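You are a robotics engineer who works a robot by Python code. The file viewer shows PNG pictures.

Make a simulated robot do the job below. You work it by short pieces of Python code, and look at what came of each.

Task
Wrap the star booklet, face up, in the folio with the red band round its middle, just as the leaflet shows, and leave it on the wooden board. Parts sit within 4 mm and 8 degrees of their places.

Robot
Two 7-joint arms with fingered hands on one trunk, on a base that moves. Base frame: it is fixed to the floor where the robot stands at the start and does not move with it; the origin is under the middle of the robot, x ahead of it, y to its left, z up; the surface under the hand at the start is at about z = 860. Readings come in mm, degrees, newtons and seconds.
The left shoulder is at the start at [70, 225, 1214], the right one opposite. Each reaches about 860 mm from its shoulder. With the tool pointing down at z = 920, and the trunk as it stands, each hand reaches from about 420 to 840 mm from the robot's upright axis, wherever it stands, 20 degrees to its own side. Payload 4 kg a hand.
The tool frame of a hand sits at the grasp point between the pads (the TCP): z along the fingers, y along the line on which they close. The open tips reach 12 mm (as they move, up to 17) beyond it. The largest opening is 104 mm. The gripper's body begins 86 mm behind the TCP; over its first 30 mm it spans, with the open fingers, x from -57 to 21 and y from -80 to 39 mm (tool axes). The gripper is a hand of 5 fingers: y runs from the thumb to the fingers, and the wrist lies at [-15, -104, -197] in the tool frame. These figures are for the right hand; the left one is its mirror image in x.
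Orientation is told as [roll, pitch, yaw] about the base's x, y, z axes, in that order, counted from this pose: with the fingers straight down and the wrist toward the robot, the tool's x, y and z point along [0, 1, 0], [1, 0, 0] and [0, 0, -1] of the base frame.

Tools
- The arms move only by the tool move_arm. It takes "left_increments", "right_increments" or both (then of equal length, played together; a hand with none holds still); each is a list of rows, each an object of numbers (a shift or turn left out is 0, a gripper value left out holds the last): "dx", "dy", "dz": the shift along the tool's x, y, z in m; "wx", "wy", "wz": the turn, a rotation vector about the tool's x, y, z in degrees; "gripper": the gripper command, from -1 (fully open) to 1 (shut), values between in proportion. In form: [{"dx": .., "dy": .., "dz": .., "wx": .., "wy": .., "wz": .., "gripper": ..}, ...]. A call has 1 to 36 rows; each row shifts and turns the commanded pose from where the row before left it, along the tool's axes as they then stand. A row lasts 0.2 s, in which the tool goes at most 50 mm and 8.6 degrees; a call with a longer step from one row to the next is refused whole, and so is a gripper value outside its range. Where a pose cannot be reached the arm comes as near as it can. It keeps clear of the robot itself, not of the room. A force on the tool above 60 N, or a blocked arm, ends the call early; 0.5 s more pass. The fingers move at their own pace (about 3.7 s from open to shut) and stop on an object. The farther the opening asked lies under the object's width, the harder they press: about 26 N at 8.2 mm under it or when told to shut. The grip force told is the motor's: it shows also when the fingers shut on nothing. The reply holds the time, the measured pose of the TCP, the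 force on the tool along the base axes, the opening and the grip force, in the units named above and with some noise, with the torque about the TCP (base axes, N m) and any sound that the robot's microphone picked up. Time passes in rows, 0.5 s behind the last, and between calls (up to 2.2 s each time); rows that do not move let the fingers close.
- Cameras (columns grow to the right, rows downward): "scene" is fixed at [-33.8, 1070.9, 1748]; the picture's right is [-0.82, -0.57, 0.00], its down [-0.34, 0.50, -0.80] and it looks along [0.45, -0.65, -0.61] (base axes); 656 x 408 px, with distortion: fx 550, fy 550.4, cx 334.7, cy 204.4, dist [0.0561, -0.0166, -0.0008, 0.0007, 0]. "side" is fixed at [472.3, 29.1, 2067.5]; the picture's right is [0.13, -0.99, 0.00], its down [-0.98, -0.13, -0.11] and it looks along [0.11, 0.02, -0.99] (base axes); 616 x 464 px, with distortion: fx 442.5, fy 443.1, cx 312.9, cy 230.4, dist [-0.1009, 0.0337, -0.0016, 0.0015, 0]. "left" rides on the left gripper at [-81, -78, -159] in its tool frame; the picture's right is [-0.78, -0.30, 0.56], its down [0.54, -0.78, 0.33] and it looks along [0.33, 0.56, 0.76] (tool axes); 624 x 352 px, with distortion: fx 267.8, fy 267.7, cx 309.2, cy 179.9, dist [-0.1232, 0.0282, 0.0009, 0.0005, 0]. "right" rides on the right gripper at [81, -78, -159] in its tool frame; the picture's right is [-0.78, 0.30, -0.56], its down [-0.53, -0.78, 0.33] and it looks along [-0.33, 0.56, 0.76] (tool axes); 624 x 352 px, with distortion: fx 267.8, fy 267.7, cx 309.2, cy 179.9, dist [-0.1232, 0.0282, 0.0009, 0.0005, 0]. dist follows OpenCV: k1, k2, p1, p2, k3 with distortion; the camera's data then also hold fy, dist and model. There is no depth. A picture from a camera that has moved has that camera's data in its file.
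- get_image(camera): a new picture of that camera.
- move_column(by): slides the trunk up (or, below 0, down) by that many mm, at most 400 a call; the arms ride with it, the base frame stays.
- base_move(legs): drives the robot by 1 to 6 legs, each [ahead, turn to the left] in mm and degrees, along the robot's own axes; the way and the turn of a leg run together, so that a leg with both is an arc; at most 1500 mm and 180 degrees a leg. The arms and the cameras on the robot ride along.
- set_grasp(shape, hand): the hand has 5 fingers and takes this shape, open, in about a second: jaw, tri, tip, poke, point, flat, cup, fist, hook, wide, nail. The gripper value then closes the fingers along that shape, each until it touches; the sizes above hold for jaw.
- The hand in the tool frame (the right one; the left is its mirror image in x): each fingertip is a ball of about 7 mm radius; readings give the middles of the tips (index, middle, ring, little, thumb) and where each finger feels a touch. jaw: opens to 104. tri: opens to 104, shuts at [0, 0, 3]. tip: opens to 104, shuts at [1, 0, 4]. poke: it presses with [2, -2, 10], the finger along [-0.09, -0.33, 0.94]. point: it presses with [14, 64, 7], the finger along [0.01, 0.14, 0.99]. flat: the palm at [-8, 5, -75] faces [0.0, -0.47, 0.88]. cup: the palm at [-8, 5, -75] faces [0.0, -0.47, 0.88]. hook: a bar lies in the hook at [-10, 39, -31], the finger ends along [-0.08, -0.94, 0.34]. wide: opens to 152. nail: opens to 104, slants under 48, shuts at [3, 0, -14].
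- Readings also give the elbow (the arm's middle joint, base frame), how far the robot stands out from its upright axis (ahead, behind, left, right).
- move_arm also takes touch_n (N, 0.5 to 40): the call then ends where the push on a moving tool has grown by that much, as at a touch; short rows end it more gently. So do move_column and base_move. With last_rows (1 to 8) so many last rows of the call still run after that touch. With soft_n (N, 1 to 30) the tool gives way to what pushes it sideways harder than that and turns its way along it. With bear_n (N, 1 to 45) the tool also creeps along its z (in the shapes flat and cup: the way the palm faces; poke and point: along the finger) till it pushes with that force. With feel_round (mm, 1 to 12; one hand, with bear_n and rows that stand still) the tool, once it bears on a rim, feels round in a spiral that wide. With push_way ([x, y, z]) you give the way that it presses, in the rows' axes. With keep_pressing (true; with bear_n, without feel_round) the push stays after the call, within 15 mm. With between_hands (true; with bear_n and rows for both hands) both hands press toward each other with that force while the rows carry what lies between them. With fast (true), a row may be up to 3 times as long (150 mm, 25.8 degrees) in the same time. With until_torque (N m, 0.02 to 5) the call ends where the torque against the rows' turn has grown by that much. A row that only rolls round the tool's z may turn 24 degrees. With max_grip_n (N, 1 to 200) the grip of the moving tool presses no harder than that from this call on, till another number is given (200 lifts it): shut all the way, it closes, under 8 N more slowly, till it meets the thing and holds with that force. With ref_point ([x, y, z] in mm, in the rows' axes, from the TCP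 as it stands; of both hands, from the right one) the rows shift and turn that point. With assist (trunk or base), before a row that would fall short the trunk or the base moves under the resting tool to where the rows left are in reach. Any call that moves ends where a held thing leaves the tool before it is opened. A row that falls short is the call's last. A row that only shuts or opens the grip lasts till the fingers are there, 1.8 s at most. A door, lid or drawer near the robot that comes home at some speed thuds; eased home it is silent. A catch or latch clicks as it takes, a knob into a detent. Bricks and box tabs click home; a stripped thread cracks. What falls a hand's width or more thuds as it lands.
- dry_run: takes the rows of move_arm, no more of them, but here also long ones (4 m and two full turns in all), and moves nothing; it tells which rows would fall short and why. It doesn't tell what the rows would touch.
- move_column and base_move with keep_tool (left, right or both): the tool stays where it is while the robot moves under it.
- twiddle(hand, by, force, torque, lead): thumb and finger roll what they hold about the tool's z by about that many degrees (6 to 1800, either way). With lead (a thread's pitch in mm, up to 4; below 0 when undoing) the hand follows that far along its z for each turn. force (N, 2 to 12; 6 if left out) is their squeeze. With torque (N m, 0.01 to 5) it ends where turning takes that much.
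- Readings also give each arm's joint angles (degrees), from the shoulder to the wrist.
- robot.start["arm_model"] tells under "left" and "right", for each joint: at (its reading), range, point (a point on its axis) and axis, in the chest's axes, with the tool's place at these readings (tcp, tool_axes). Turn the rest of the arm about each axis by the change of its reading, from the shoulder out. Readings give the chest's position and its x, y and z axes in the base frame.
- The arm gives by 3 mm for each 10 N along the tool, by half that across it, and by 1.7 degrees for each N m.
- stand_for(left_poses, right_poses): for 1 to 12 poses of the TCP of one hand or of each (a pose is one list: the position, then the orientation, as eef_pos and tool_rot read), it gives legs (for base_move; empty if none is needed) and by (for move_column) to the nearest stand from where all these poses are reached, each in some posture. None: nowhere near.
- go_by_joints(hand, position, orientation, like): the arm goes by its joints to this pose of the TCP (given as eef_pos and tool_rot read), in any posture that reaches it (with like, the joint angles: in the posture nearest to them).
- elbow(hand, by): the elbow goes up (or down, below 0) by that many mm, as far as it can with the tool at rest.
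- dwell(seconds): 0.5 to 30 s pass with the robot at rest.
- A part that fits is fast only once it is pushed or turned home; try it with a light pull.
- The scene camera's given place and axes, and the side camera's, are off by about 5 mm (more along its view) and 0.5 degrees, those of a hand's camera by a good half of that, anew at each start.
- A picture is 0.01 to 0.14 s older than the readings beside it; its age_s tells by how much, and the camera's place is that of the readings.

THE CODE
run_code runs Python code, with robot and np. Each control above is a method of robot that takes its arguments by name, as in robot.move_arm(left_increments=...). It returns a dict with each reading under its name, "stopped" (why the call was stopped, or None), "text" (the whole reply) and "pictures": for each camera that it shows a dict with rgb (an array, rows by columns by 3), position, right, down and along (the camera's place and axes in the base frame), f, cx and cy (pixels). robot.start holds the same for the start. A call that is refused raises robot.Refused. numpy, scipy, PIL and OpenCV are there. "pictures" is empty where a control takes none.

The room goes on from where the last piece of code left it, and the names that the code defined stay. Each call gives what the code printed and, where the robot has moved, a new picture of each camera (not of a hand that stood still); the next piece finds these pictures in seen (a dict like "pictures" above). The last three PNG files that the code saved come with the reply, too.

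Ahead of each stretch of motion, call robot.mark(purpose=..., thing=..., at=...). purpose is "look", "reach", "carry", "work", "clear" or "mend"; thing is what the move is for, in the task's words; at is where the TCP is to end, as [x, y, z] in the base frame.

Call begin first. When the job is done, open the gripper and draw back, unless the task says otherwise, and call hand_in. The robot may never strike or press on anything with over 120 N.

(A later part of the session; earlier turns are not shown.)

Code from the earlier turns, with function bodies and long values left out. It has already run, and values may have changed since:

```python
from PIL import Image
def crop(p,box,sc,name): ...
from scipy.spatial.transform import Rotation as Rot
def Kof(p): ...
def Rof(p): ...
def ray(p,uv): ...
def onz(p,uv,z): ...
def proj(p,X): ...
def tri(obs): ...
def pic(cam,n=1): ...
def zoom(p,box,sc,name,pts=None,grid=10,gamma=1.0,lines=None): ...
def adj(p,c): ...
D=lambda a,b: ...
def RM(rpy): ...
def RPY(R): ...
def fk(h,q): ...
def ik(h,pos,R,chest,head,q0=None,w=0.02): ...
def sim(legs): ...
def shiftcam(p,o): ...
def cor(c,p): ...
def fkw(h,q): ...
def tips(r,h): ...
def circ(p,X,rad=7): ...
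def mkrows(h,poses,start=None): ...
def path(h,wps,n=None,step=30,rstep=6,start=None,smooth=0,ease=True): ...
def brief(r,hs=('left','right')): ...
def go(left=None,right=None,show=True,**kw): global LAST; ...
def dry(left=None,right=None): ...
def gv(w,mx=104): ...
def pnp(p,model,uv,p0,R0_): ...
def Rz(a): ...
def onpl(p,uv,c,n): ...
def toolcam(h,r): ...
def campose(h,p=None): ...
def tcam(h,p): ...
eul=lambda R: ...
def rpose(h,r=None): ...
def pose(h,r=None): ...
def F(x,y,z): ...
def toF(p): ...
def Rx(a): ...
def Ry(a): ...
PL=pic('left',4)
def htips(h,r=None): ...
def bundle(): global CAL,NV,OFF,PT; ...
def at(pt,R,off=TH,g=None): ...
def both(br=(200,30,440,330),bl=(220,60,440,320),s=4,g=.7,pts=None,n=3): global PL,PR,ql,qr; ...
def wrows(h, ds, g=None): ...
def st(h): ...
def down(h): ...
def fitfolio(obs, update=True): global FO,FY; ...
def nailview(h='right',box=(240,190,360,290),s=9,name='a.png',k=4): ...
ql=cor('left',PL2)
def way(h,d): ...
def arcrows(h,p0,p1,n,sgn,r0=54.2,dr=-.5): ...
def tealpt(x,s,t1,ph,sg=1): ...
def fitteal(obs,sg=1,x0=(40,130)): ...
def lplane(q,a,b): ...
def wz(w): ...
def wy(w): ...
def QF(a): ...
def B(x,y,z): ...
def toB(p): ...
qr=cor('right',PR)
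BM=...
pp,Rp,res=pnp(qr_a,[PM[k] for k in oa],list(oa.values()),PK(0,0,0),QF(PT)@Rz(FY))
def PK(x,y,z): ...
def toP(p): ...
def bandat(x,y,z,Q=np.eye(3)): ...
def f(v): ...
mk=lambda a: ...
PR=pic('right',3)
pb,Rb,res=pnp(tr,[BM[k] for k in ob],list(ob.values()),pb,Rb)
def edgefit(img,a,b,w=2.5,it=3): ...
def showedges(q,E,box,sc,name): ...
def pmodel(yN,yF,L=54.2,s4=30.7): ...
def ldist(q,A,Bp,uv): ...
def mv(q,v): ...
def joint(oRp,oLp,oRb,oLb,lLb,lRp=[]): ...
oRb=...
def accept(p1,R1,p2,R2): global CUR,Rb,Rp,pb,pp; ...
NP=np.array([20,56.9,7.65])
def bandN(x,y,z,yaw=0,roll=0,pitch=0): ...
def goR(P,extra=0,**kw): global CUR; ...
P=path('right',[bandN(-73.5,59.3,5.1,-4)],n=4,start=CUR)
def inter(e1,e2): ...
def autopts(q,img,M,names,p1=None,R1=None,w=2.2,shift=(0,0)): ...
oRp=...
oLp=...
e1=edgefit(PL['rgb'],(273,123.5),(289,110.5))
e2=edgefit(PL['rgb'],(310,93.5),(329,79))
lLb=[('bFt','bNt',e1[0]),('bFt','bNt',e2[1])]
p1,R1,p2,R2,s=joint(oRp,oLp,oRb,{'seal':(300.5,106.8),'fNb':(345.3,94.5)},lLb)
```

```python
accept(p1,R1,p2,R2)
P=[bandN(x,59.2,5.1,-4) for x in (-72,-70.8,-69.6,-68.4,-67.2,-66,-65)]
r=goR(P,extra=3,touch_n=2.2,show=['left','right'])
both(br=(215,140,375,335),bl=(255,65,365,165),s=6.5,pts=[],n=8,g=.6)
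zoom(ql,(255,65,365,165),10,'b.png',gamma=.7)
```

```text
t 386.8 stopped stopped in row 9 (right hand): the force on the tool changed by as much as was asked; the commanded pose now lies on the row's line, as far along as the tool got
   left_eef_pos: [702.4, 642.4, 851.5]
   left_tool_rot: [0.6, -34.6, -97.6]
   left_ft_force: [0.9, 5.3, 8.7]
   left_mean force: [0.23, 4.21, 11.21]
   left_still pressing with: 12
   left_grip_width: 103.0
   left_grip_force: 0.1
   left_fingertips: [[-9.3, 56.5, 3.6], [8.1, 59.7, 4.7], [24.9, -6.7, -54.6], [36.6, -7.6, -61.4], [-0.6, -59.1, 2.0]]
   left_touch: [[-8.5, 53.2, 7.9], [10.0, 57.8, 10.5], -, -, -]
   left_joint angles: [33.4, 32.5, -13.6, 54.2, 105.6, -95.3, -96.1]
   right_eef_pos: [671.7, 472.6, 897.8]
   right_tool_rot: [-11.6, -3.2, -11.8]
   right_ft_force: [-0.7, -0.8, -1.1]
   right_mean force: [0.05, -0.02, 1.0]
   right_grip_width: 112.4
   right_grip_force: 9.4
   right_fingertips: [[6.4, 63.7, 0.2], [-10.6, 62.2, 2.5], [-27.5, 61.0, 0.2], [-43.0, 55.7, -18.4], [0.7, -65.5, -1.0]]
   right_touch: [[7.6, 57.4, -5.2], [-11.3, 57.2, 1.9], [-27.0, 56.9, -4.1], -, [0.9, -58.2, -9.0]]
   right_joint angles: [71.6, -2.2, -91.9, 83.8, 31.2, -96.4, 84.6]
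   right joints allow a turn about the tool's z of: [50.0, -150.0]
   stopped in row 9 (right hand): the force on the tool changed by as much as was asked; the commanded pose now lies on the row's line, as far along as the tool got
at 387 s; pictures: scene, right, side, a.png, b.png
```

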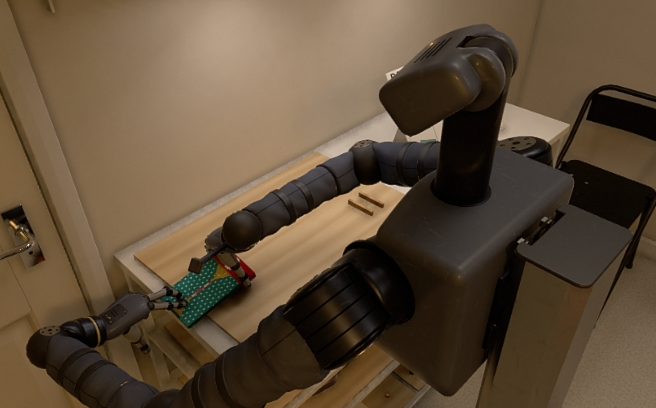

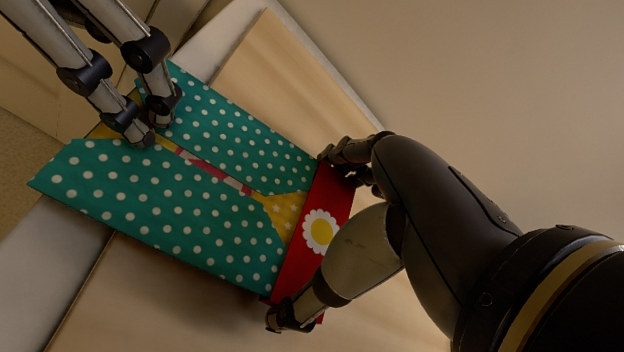

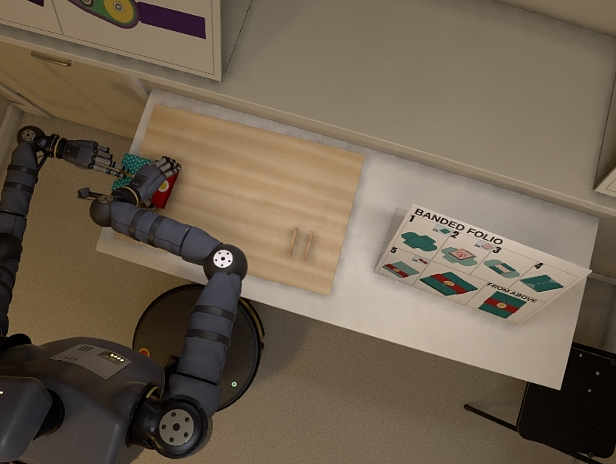

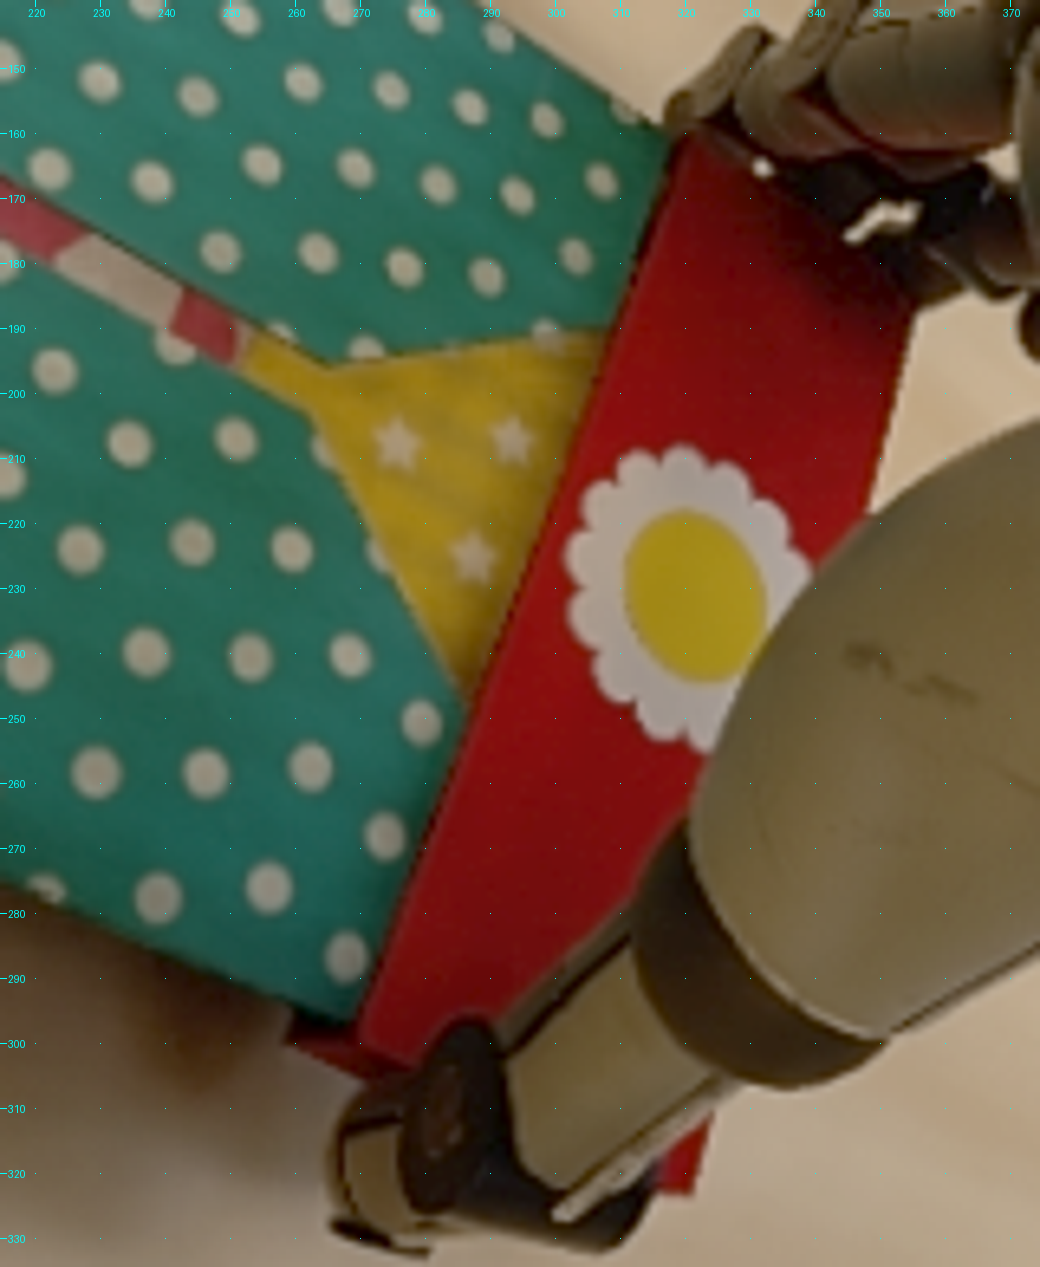

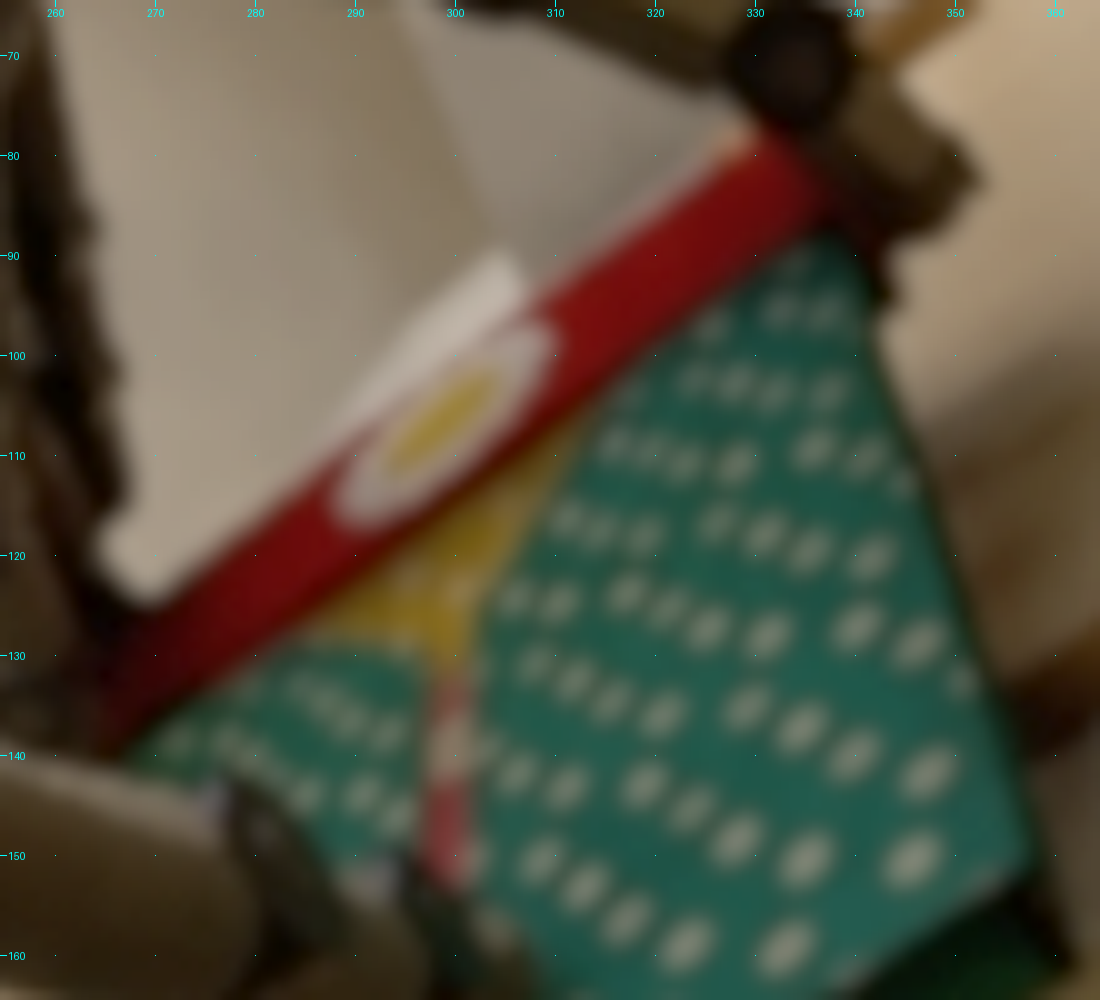

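```python
def prow(d,w=(0,0,0),about=NP):
    # shift d (mm) and turn w (deg) in package axes, about a band point
    pr,Rr=CUR;c=pr+Rr@(pb+Rb@about);Q=Rot.from_rotvec(Rp@np.radians(w)).as_matrix()
    return (c+Q@(pr-c)+Rp@np.array(d,float),Q@Rr)
CUR=pose('right')
r=goR([prow((0,-.9*k,0)) for k in (1,2,3)],extra=3,show=['left','right'])
both(br=(215,140,375,335),bl=(255,65,365,165),s=6.5,pts=[],n=4,g=.6)
zoom(qr,(290,140,335,185),24,'b.png',gamma=.5,grid=5)
```

```text
t 388.7 stopped None
   left_eef_pos: [700.7, 641.5, 848.2]
   left_tool_rot: [1.2, -34.8, -97.9]
   left_ft_force: [-0.2, 2.1, 12.7]
   left_mean force: [0.23, 3.36, 10.56]
   left_still pressing with: 12
   left_grip_width: 101.7
   left_grip_force: 0.0
   left_fingertips: [[-9.1, 59.0, 1.9], [9.4, 62.3, 4.0], [24.9, -6.7, -54.6], [36.6, -7.6, -61.4], [-0.6, -59.1, 2.0]]
   left_touch: [[-9.4, 58.1, 6.9], [11.1, 64.7, 10.1], -, -, -]
   left_joint angles: [33.3, 32.2, -13.5, 53.7, 105.6, -95.2, -97.0]
   right_eef_pos: [672.9, 472.4, 898.1]
   right_tool_rot: [-11.4, -3.4, -11.9]
   right_ft_force: [-0.4, -0.5, 0.4]
   right_mean force: [-0.27, 0.06, -0.13]
   right_grip_width: 112.4
   right_grip_force: 9.4
   right_fingertips: [[6.4, 63.7, 0.2], [-10.6, 62.2, 2.5], [-27.5, 61.0, 0.2], [-43.0, 55.7, -18.4], [0.7, -65.5, -1.0]]
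   right_touch: [[7.6, 57.1, -5.3], [-11.7, 56.7, 2.3], [-27.3, 57.9, -3.1], -, [1.1, -59.2, -9.1]]
   right_joint angles: [71.7, -2.3, -91.8, 83.4, 31.2, -96.2, 84.3]
   right joints allow a turn about the tool's z of: [50.0, -140.0]
at 389 s; pictures: scene, side, a.png, b.png
```

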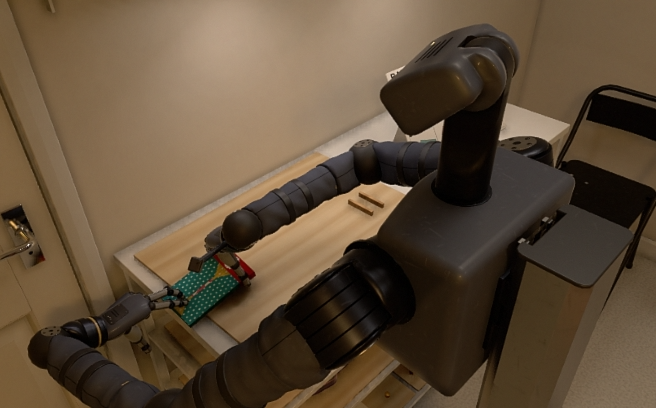

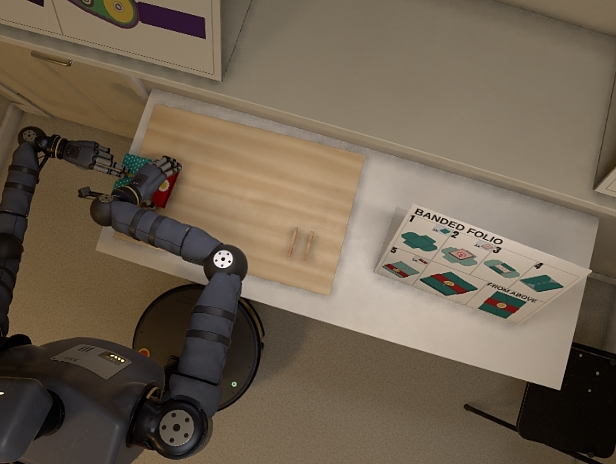

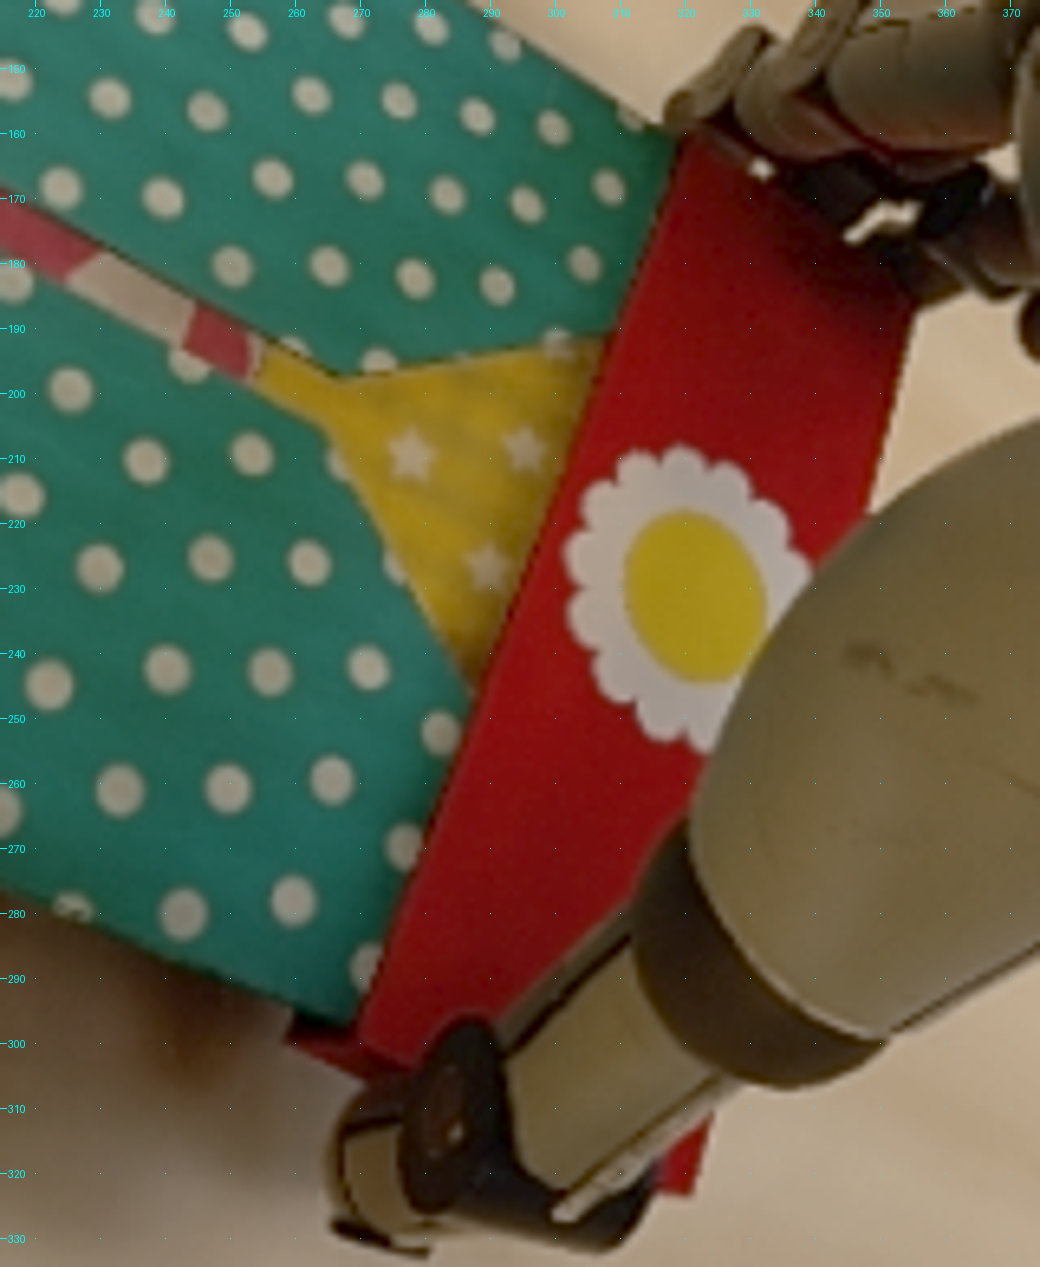

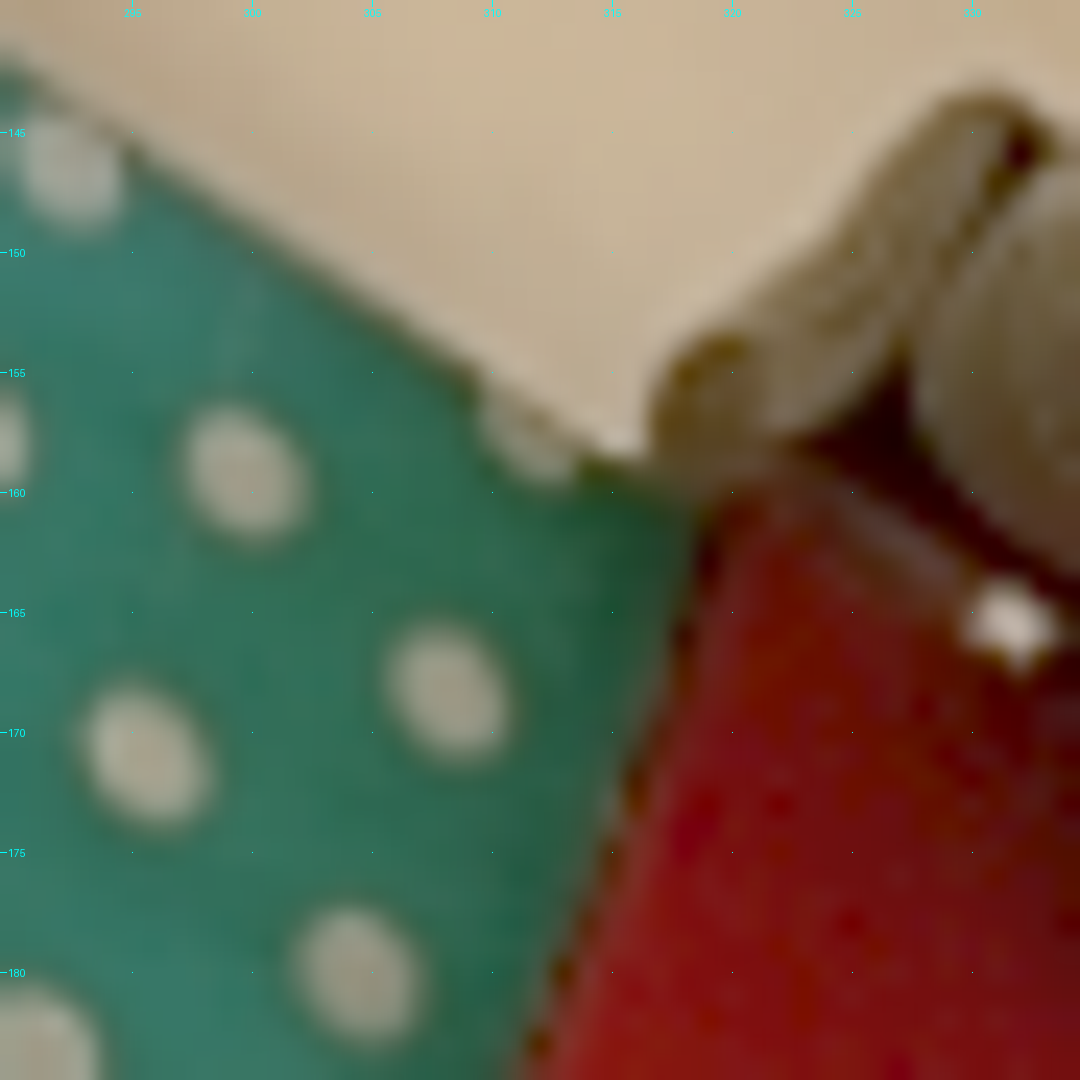

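```python
def lines():
    im=PR['rgb'];o={}
    for k,(a,b) in {'far':((270,130),(306,153.5)),'near':((200,270.5),(255,291.8)),'seF':((215,168.5),(262,195)),'seN':((212,175.5),(260,203))}.items():
        e=edgefit(im,a,b,w=2.2,it=5);o[k]=e
    v=lambda e,u:e[0][1]+(e[1][1]-e[0][1])*(u-e[0][0])/(e[1][0]-e[0][0])
    print('far v@319 %.2f  near v@268 %.2f  seam px %.2f  slope %.4f'%(v(o['far'],319),v(o['near'],268),v(o['seN'],238)-v(o['seF'],238),v(o['near'],269)-v(o['near'],268)))
lines()
r=goR([prow((0,-1.*k,0)) for k in (1,2,3)],extra=4,show=['left','right'])
both(br=(215,140,375,335),bl=(255,65,365,165),s=6.5,pts=[],n=3,g=.6);lines()
zoom(qr,(290,140,335,185),24,'b.png',gamma=.5,grid=5)
```

```text
far v@319 160.92  near v@268 297.30  seam px 9.12  slope 0.4066
t 390.5 stopped None
   left_eef_pos: [701.7, 641.0, 852.6]
   left_tool_rot: [1.3, -35.1, -97.9]
   left_ft_force: [-0.5, 0.0, 14.9]
   left_mean force: [0.05, 1.23, 14.09]
   left_still pressing with: 12
   left_grip_width: 101.8
   left_grip_force: 0.1
   left_fingertips: [[-8.3, 53.8, 3.9], [9.2, 58.1, 5.1], [24.9, -6.7, -54.6], [36.6, -7.6, -61.4], [-0.6, -59.1, 2.0]]
   left_touch: [[-9.2, 52.7, 7.8], [9.6, 60.0, 11.8], -, -, -]
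   left_joint angles: [33.3, 32.2, -13.4, 54.2, 105.9, -95.2, -96.5]
   right_eef_pos: [675.0, 472.2, 897.8]
   right_tool_rot: [-11.4, -3.4, -11.9]
   right_ft_force: [-0.2, 0.0, 0.2]
   right_mean force: [-0.44, -0.37, 0.01]
   right_grip_width: 111.7
   right_grip_force: 8.8
   right_fingertips: [[7.0, 63.9, 0.4], [-10.6, 62.2, 2.5], [-27.5, 61.0, 0.2], [-43.0, 55.7, -18.4], [1.2, -65.0, -1.1]]
   right_touch: [[6.8, 58.4, -5.1], [-10.7, 57.1, 2.5], [-25.7, 56.9, -3.8], -, [1.1, -58.6, -8.7]]
   right_joint angles: [71.7, -2.4, -91.7, 82.7, 31.2, -95.7, 84.0]
   right joints allow a turn about the tool's z of: [50.0, -140.0]
far v@319 160.83  near v@268 297.71  seam px 9.03  slope 0.3845
at 391 s; pictures: scene, left, side, a.png, b.png
```

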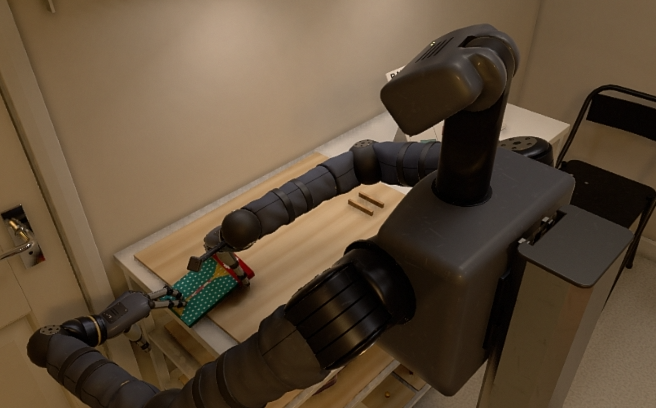

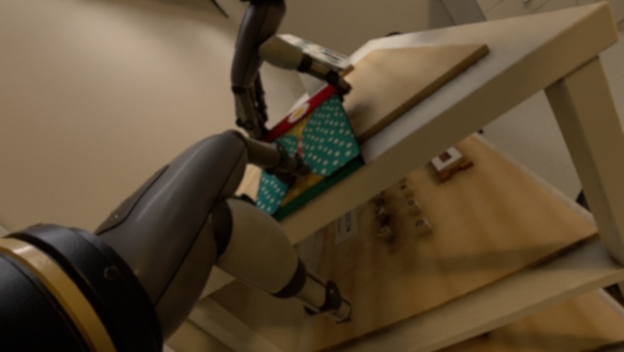

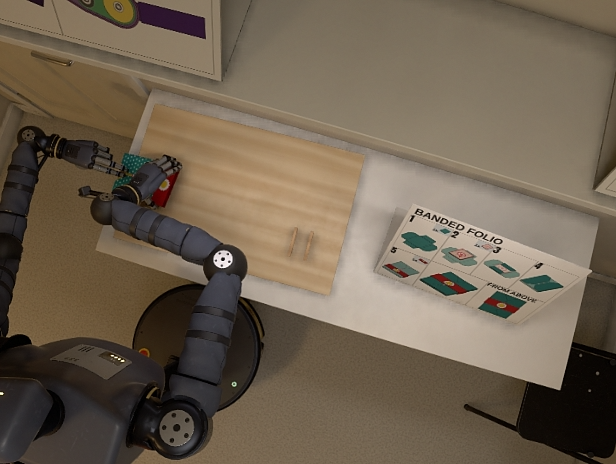

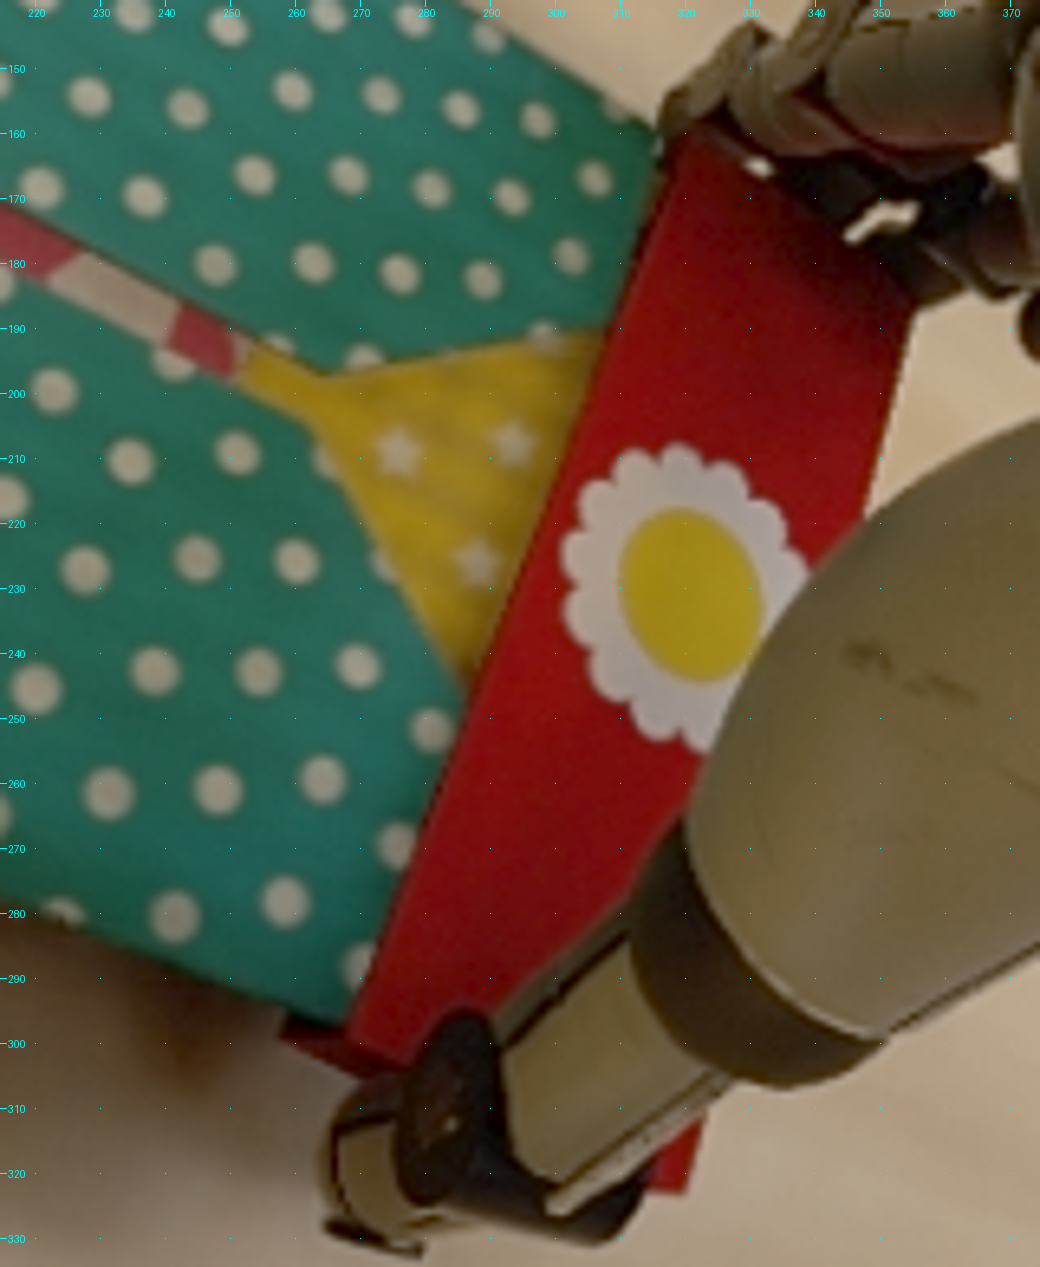

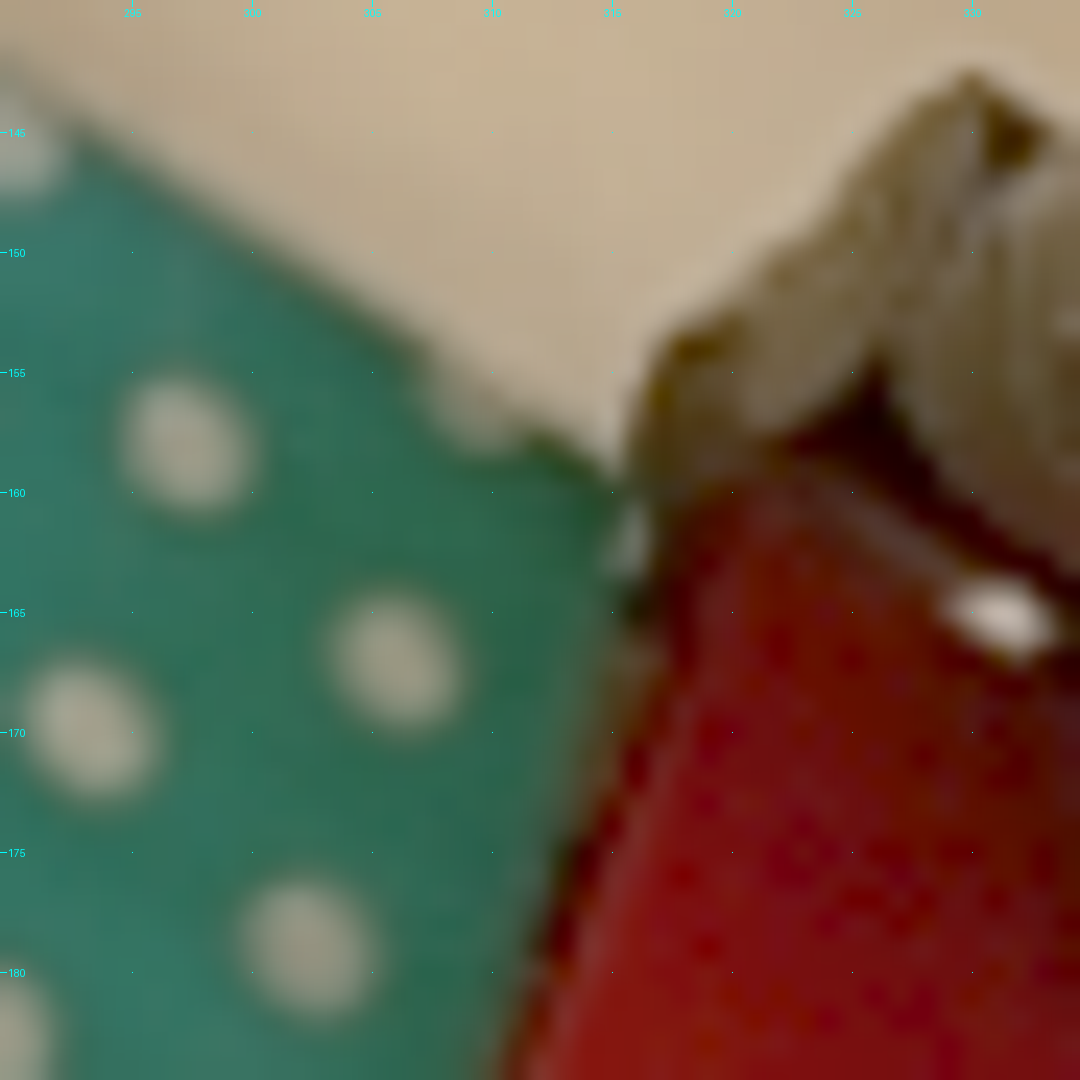

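```python
PR=pic('right',4);PL=pic('left',4);qr=cor('right',PR);ql=cor('left',PL)
zoom(qr,(0,40,220,230),5,'c.png',gamma=.6);zoom(ql,(255,65,375,185),9,'b.png',gamma=.7);zoom(qr,(235,140,365,330),6.5,'a.png',gamma=.6)
```

```text
at 391 s; pictures: c.png, b.png, a.png
```

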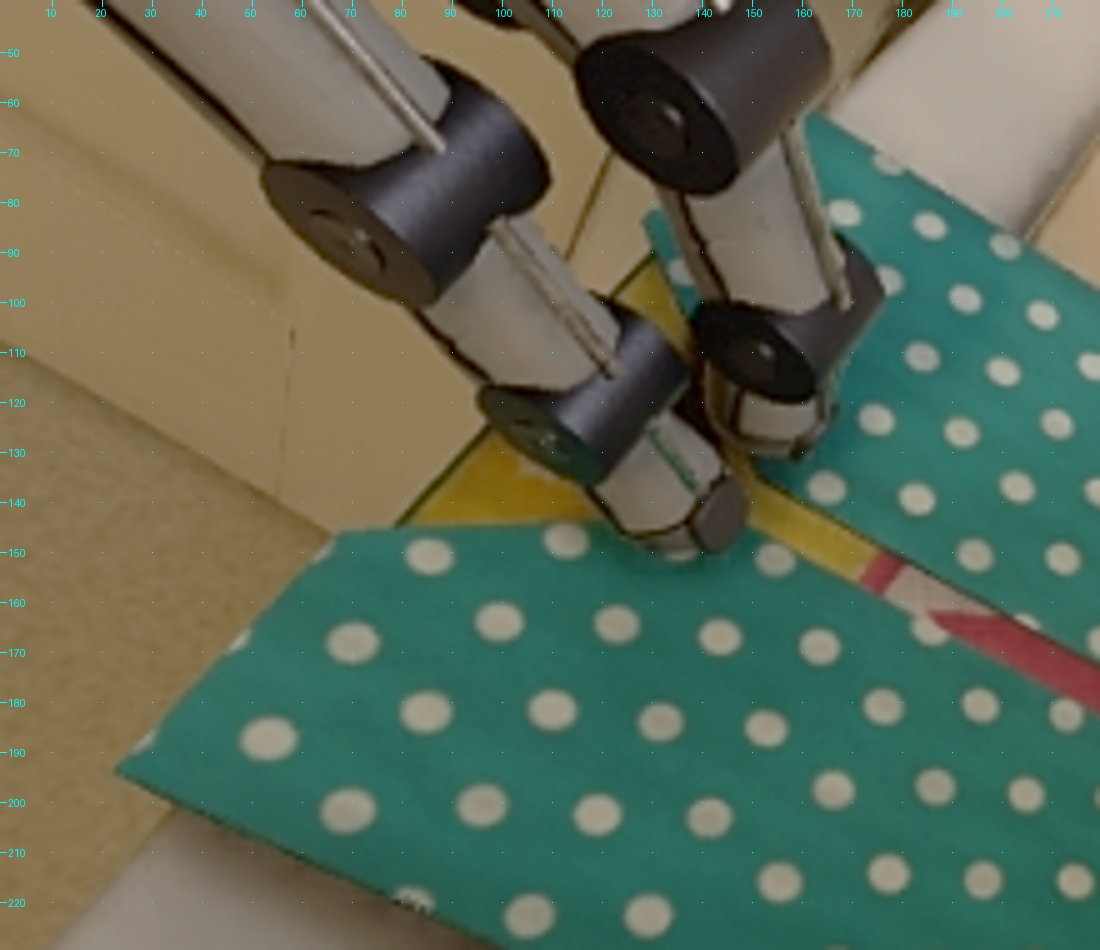

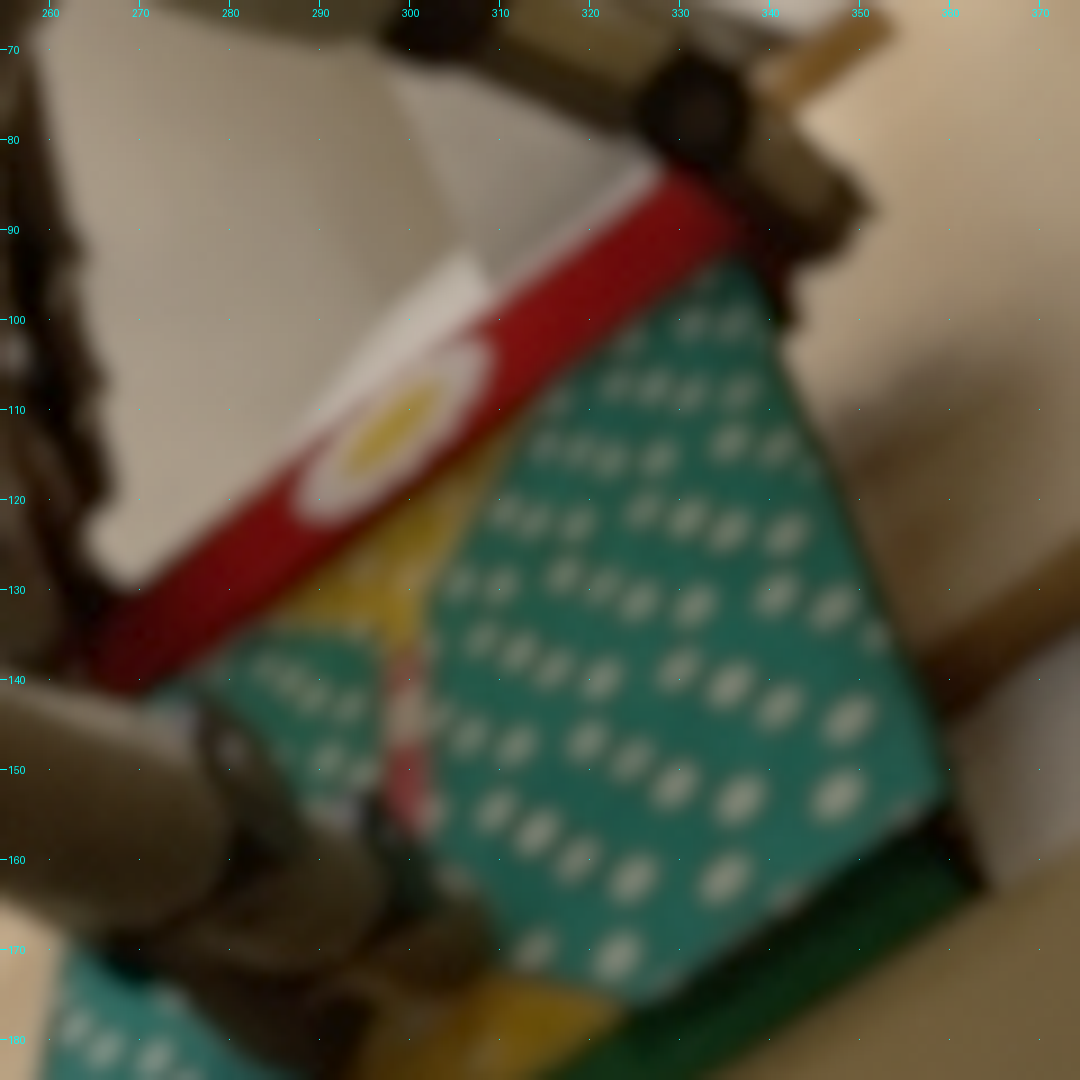

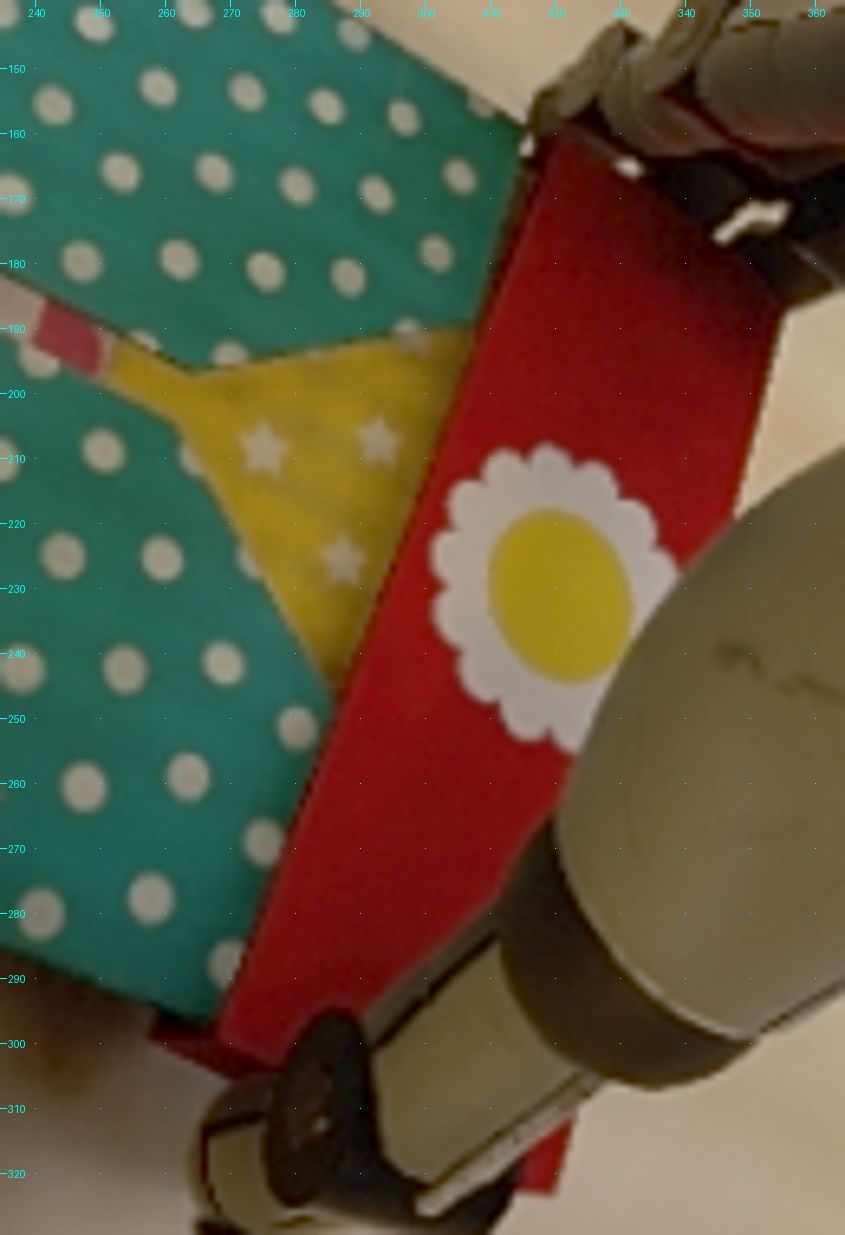

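```python
import inspect
print(pose('right'),CUR)
print(pose('left'))
print(BM)
print(pp,Rp,pb,Rb)
```

```text
(array([675.1, 470.8, 896.9]), array([[ 0.2,  1. ,  0. ],
       [ 1. , -0.2, -0.2],
       [-0.2,  0.1, -1. ]])) (array([677.4, 473.5, 897.9]), array([[ 0.2,  1. ,  0. ],
       [ 1. , -0.2, -0.2],
       [-0.2,  0.1, -1. ]]))
(array([702.1, 639.3, 853.6]), array([[ 1. , -0.1, -0.1],
       [-0.1, -0.8, -0.6],
       [ 0. ,  0.6, -0.8]]))
{'fFt': (20, -58.05, 15.3), 'bFt': (-20, -58.05, 15.3), 'fFb': (20, -58.05, 0), 'fNb': (20, 58.05, 0), 'fNt': (20, 58.05, 15.3), 'bNt': (-20, 58.05, 15.3), 'bNb': (-20, 58.05, 0), 'seal': (0, 0, 15.3)}
[687.9 550.6 875.7] [[ 0.2 -1.   0. ]
 [ 1.   0.2  0.2]
 [-0.2 -0.   1. ]] [-7.6 -1.4  7.2] [[ 1.  0.  0.]
 [ 0. -1.  0.]
 [ 0. -0. -1.]]
at 391 s; pictures: none, as the robot has not moved
```

```python
np.set_printoptions(precision=2,suppress=True)
oRp=dict(oFR=(316,159),f4=(306.5,189.3),f3=(264,197.5),n3=(261,204.7),n1=(66.5,146),oNL=(22.5,193.5),f1=(128,84))
oRb=dict(fFt=(320.3,159.4),bFt=(355.6,185.6),fNb=(257,299.3),fNt=(267.7,298.7),bNt=(319.8,323.4),seal=(320.7,231))
oLp=dict(n3=(301,131.5),f3=(297,135.5),f4=(282,134.3),oNL=(359.7,153),n1=(326,176.5),bNL=(365,163.5))
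oLb=dict(seal=(298.3,112),fNb=(344,100))
p1,R1,p2,R2,s=joint(oRp,oLp,oRb,oLb,[])
zoom(qr,(180,110,400,350),5,'a.png',gamma=.7);zoom(ql,(220,60,400,200),6,'b.png',gamma=.7)
Image.fromarray(pic('scene',3)['rgb']).resize((1312,816),Image.BICUBIC).save('c.png')
```

```text
max res 2.3 pkg [-0.36 -3.28 -1.48 -0.03 -0.36  1.29] yN,yF,L,s4 [ 56.9  -56.73  53.81  30.05] lcam [-1.24 -0.09 -1.44 -0.1   0.03  0.02]
band rel: pos [-87.59   2.68  -0.85] rot [ 0.37  0.7  -5.51]
 mouth N bot [-62.2   57.39   0.39]
 mouth N top [-62.05  57.3   13.39]
 mouth F bot [-73.13 -55.88  -0.28]
 mouth F top [-72.98 -55.97  12.72]
at 391 s; pictures: a.png, b.png, c.png
```

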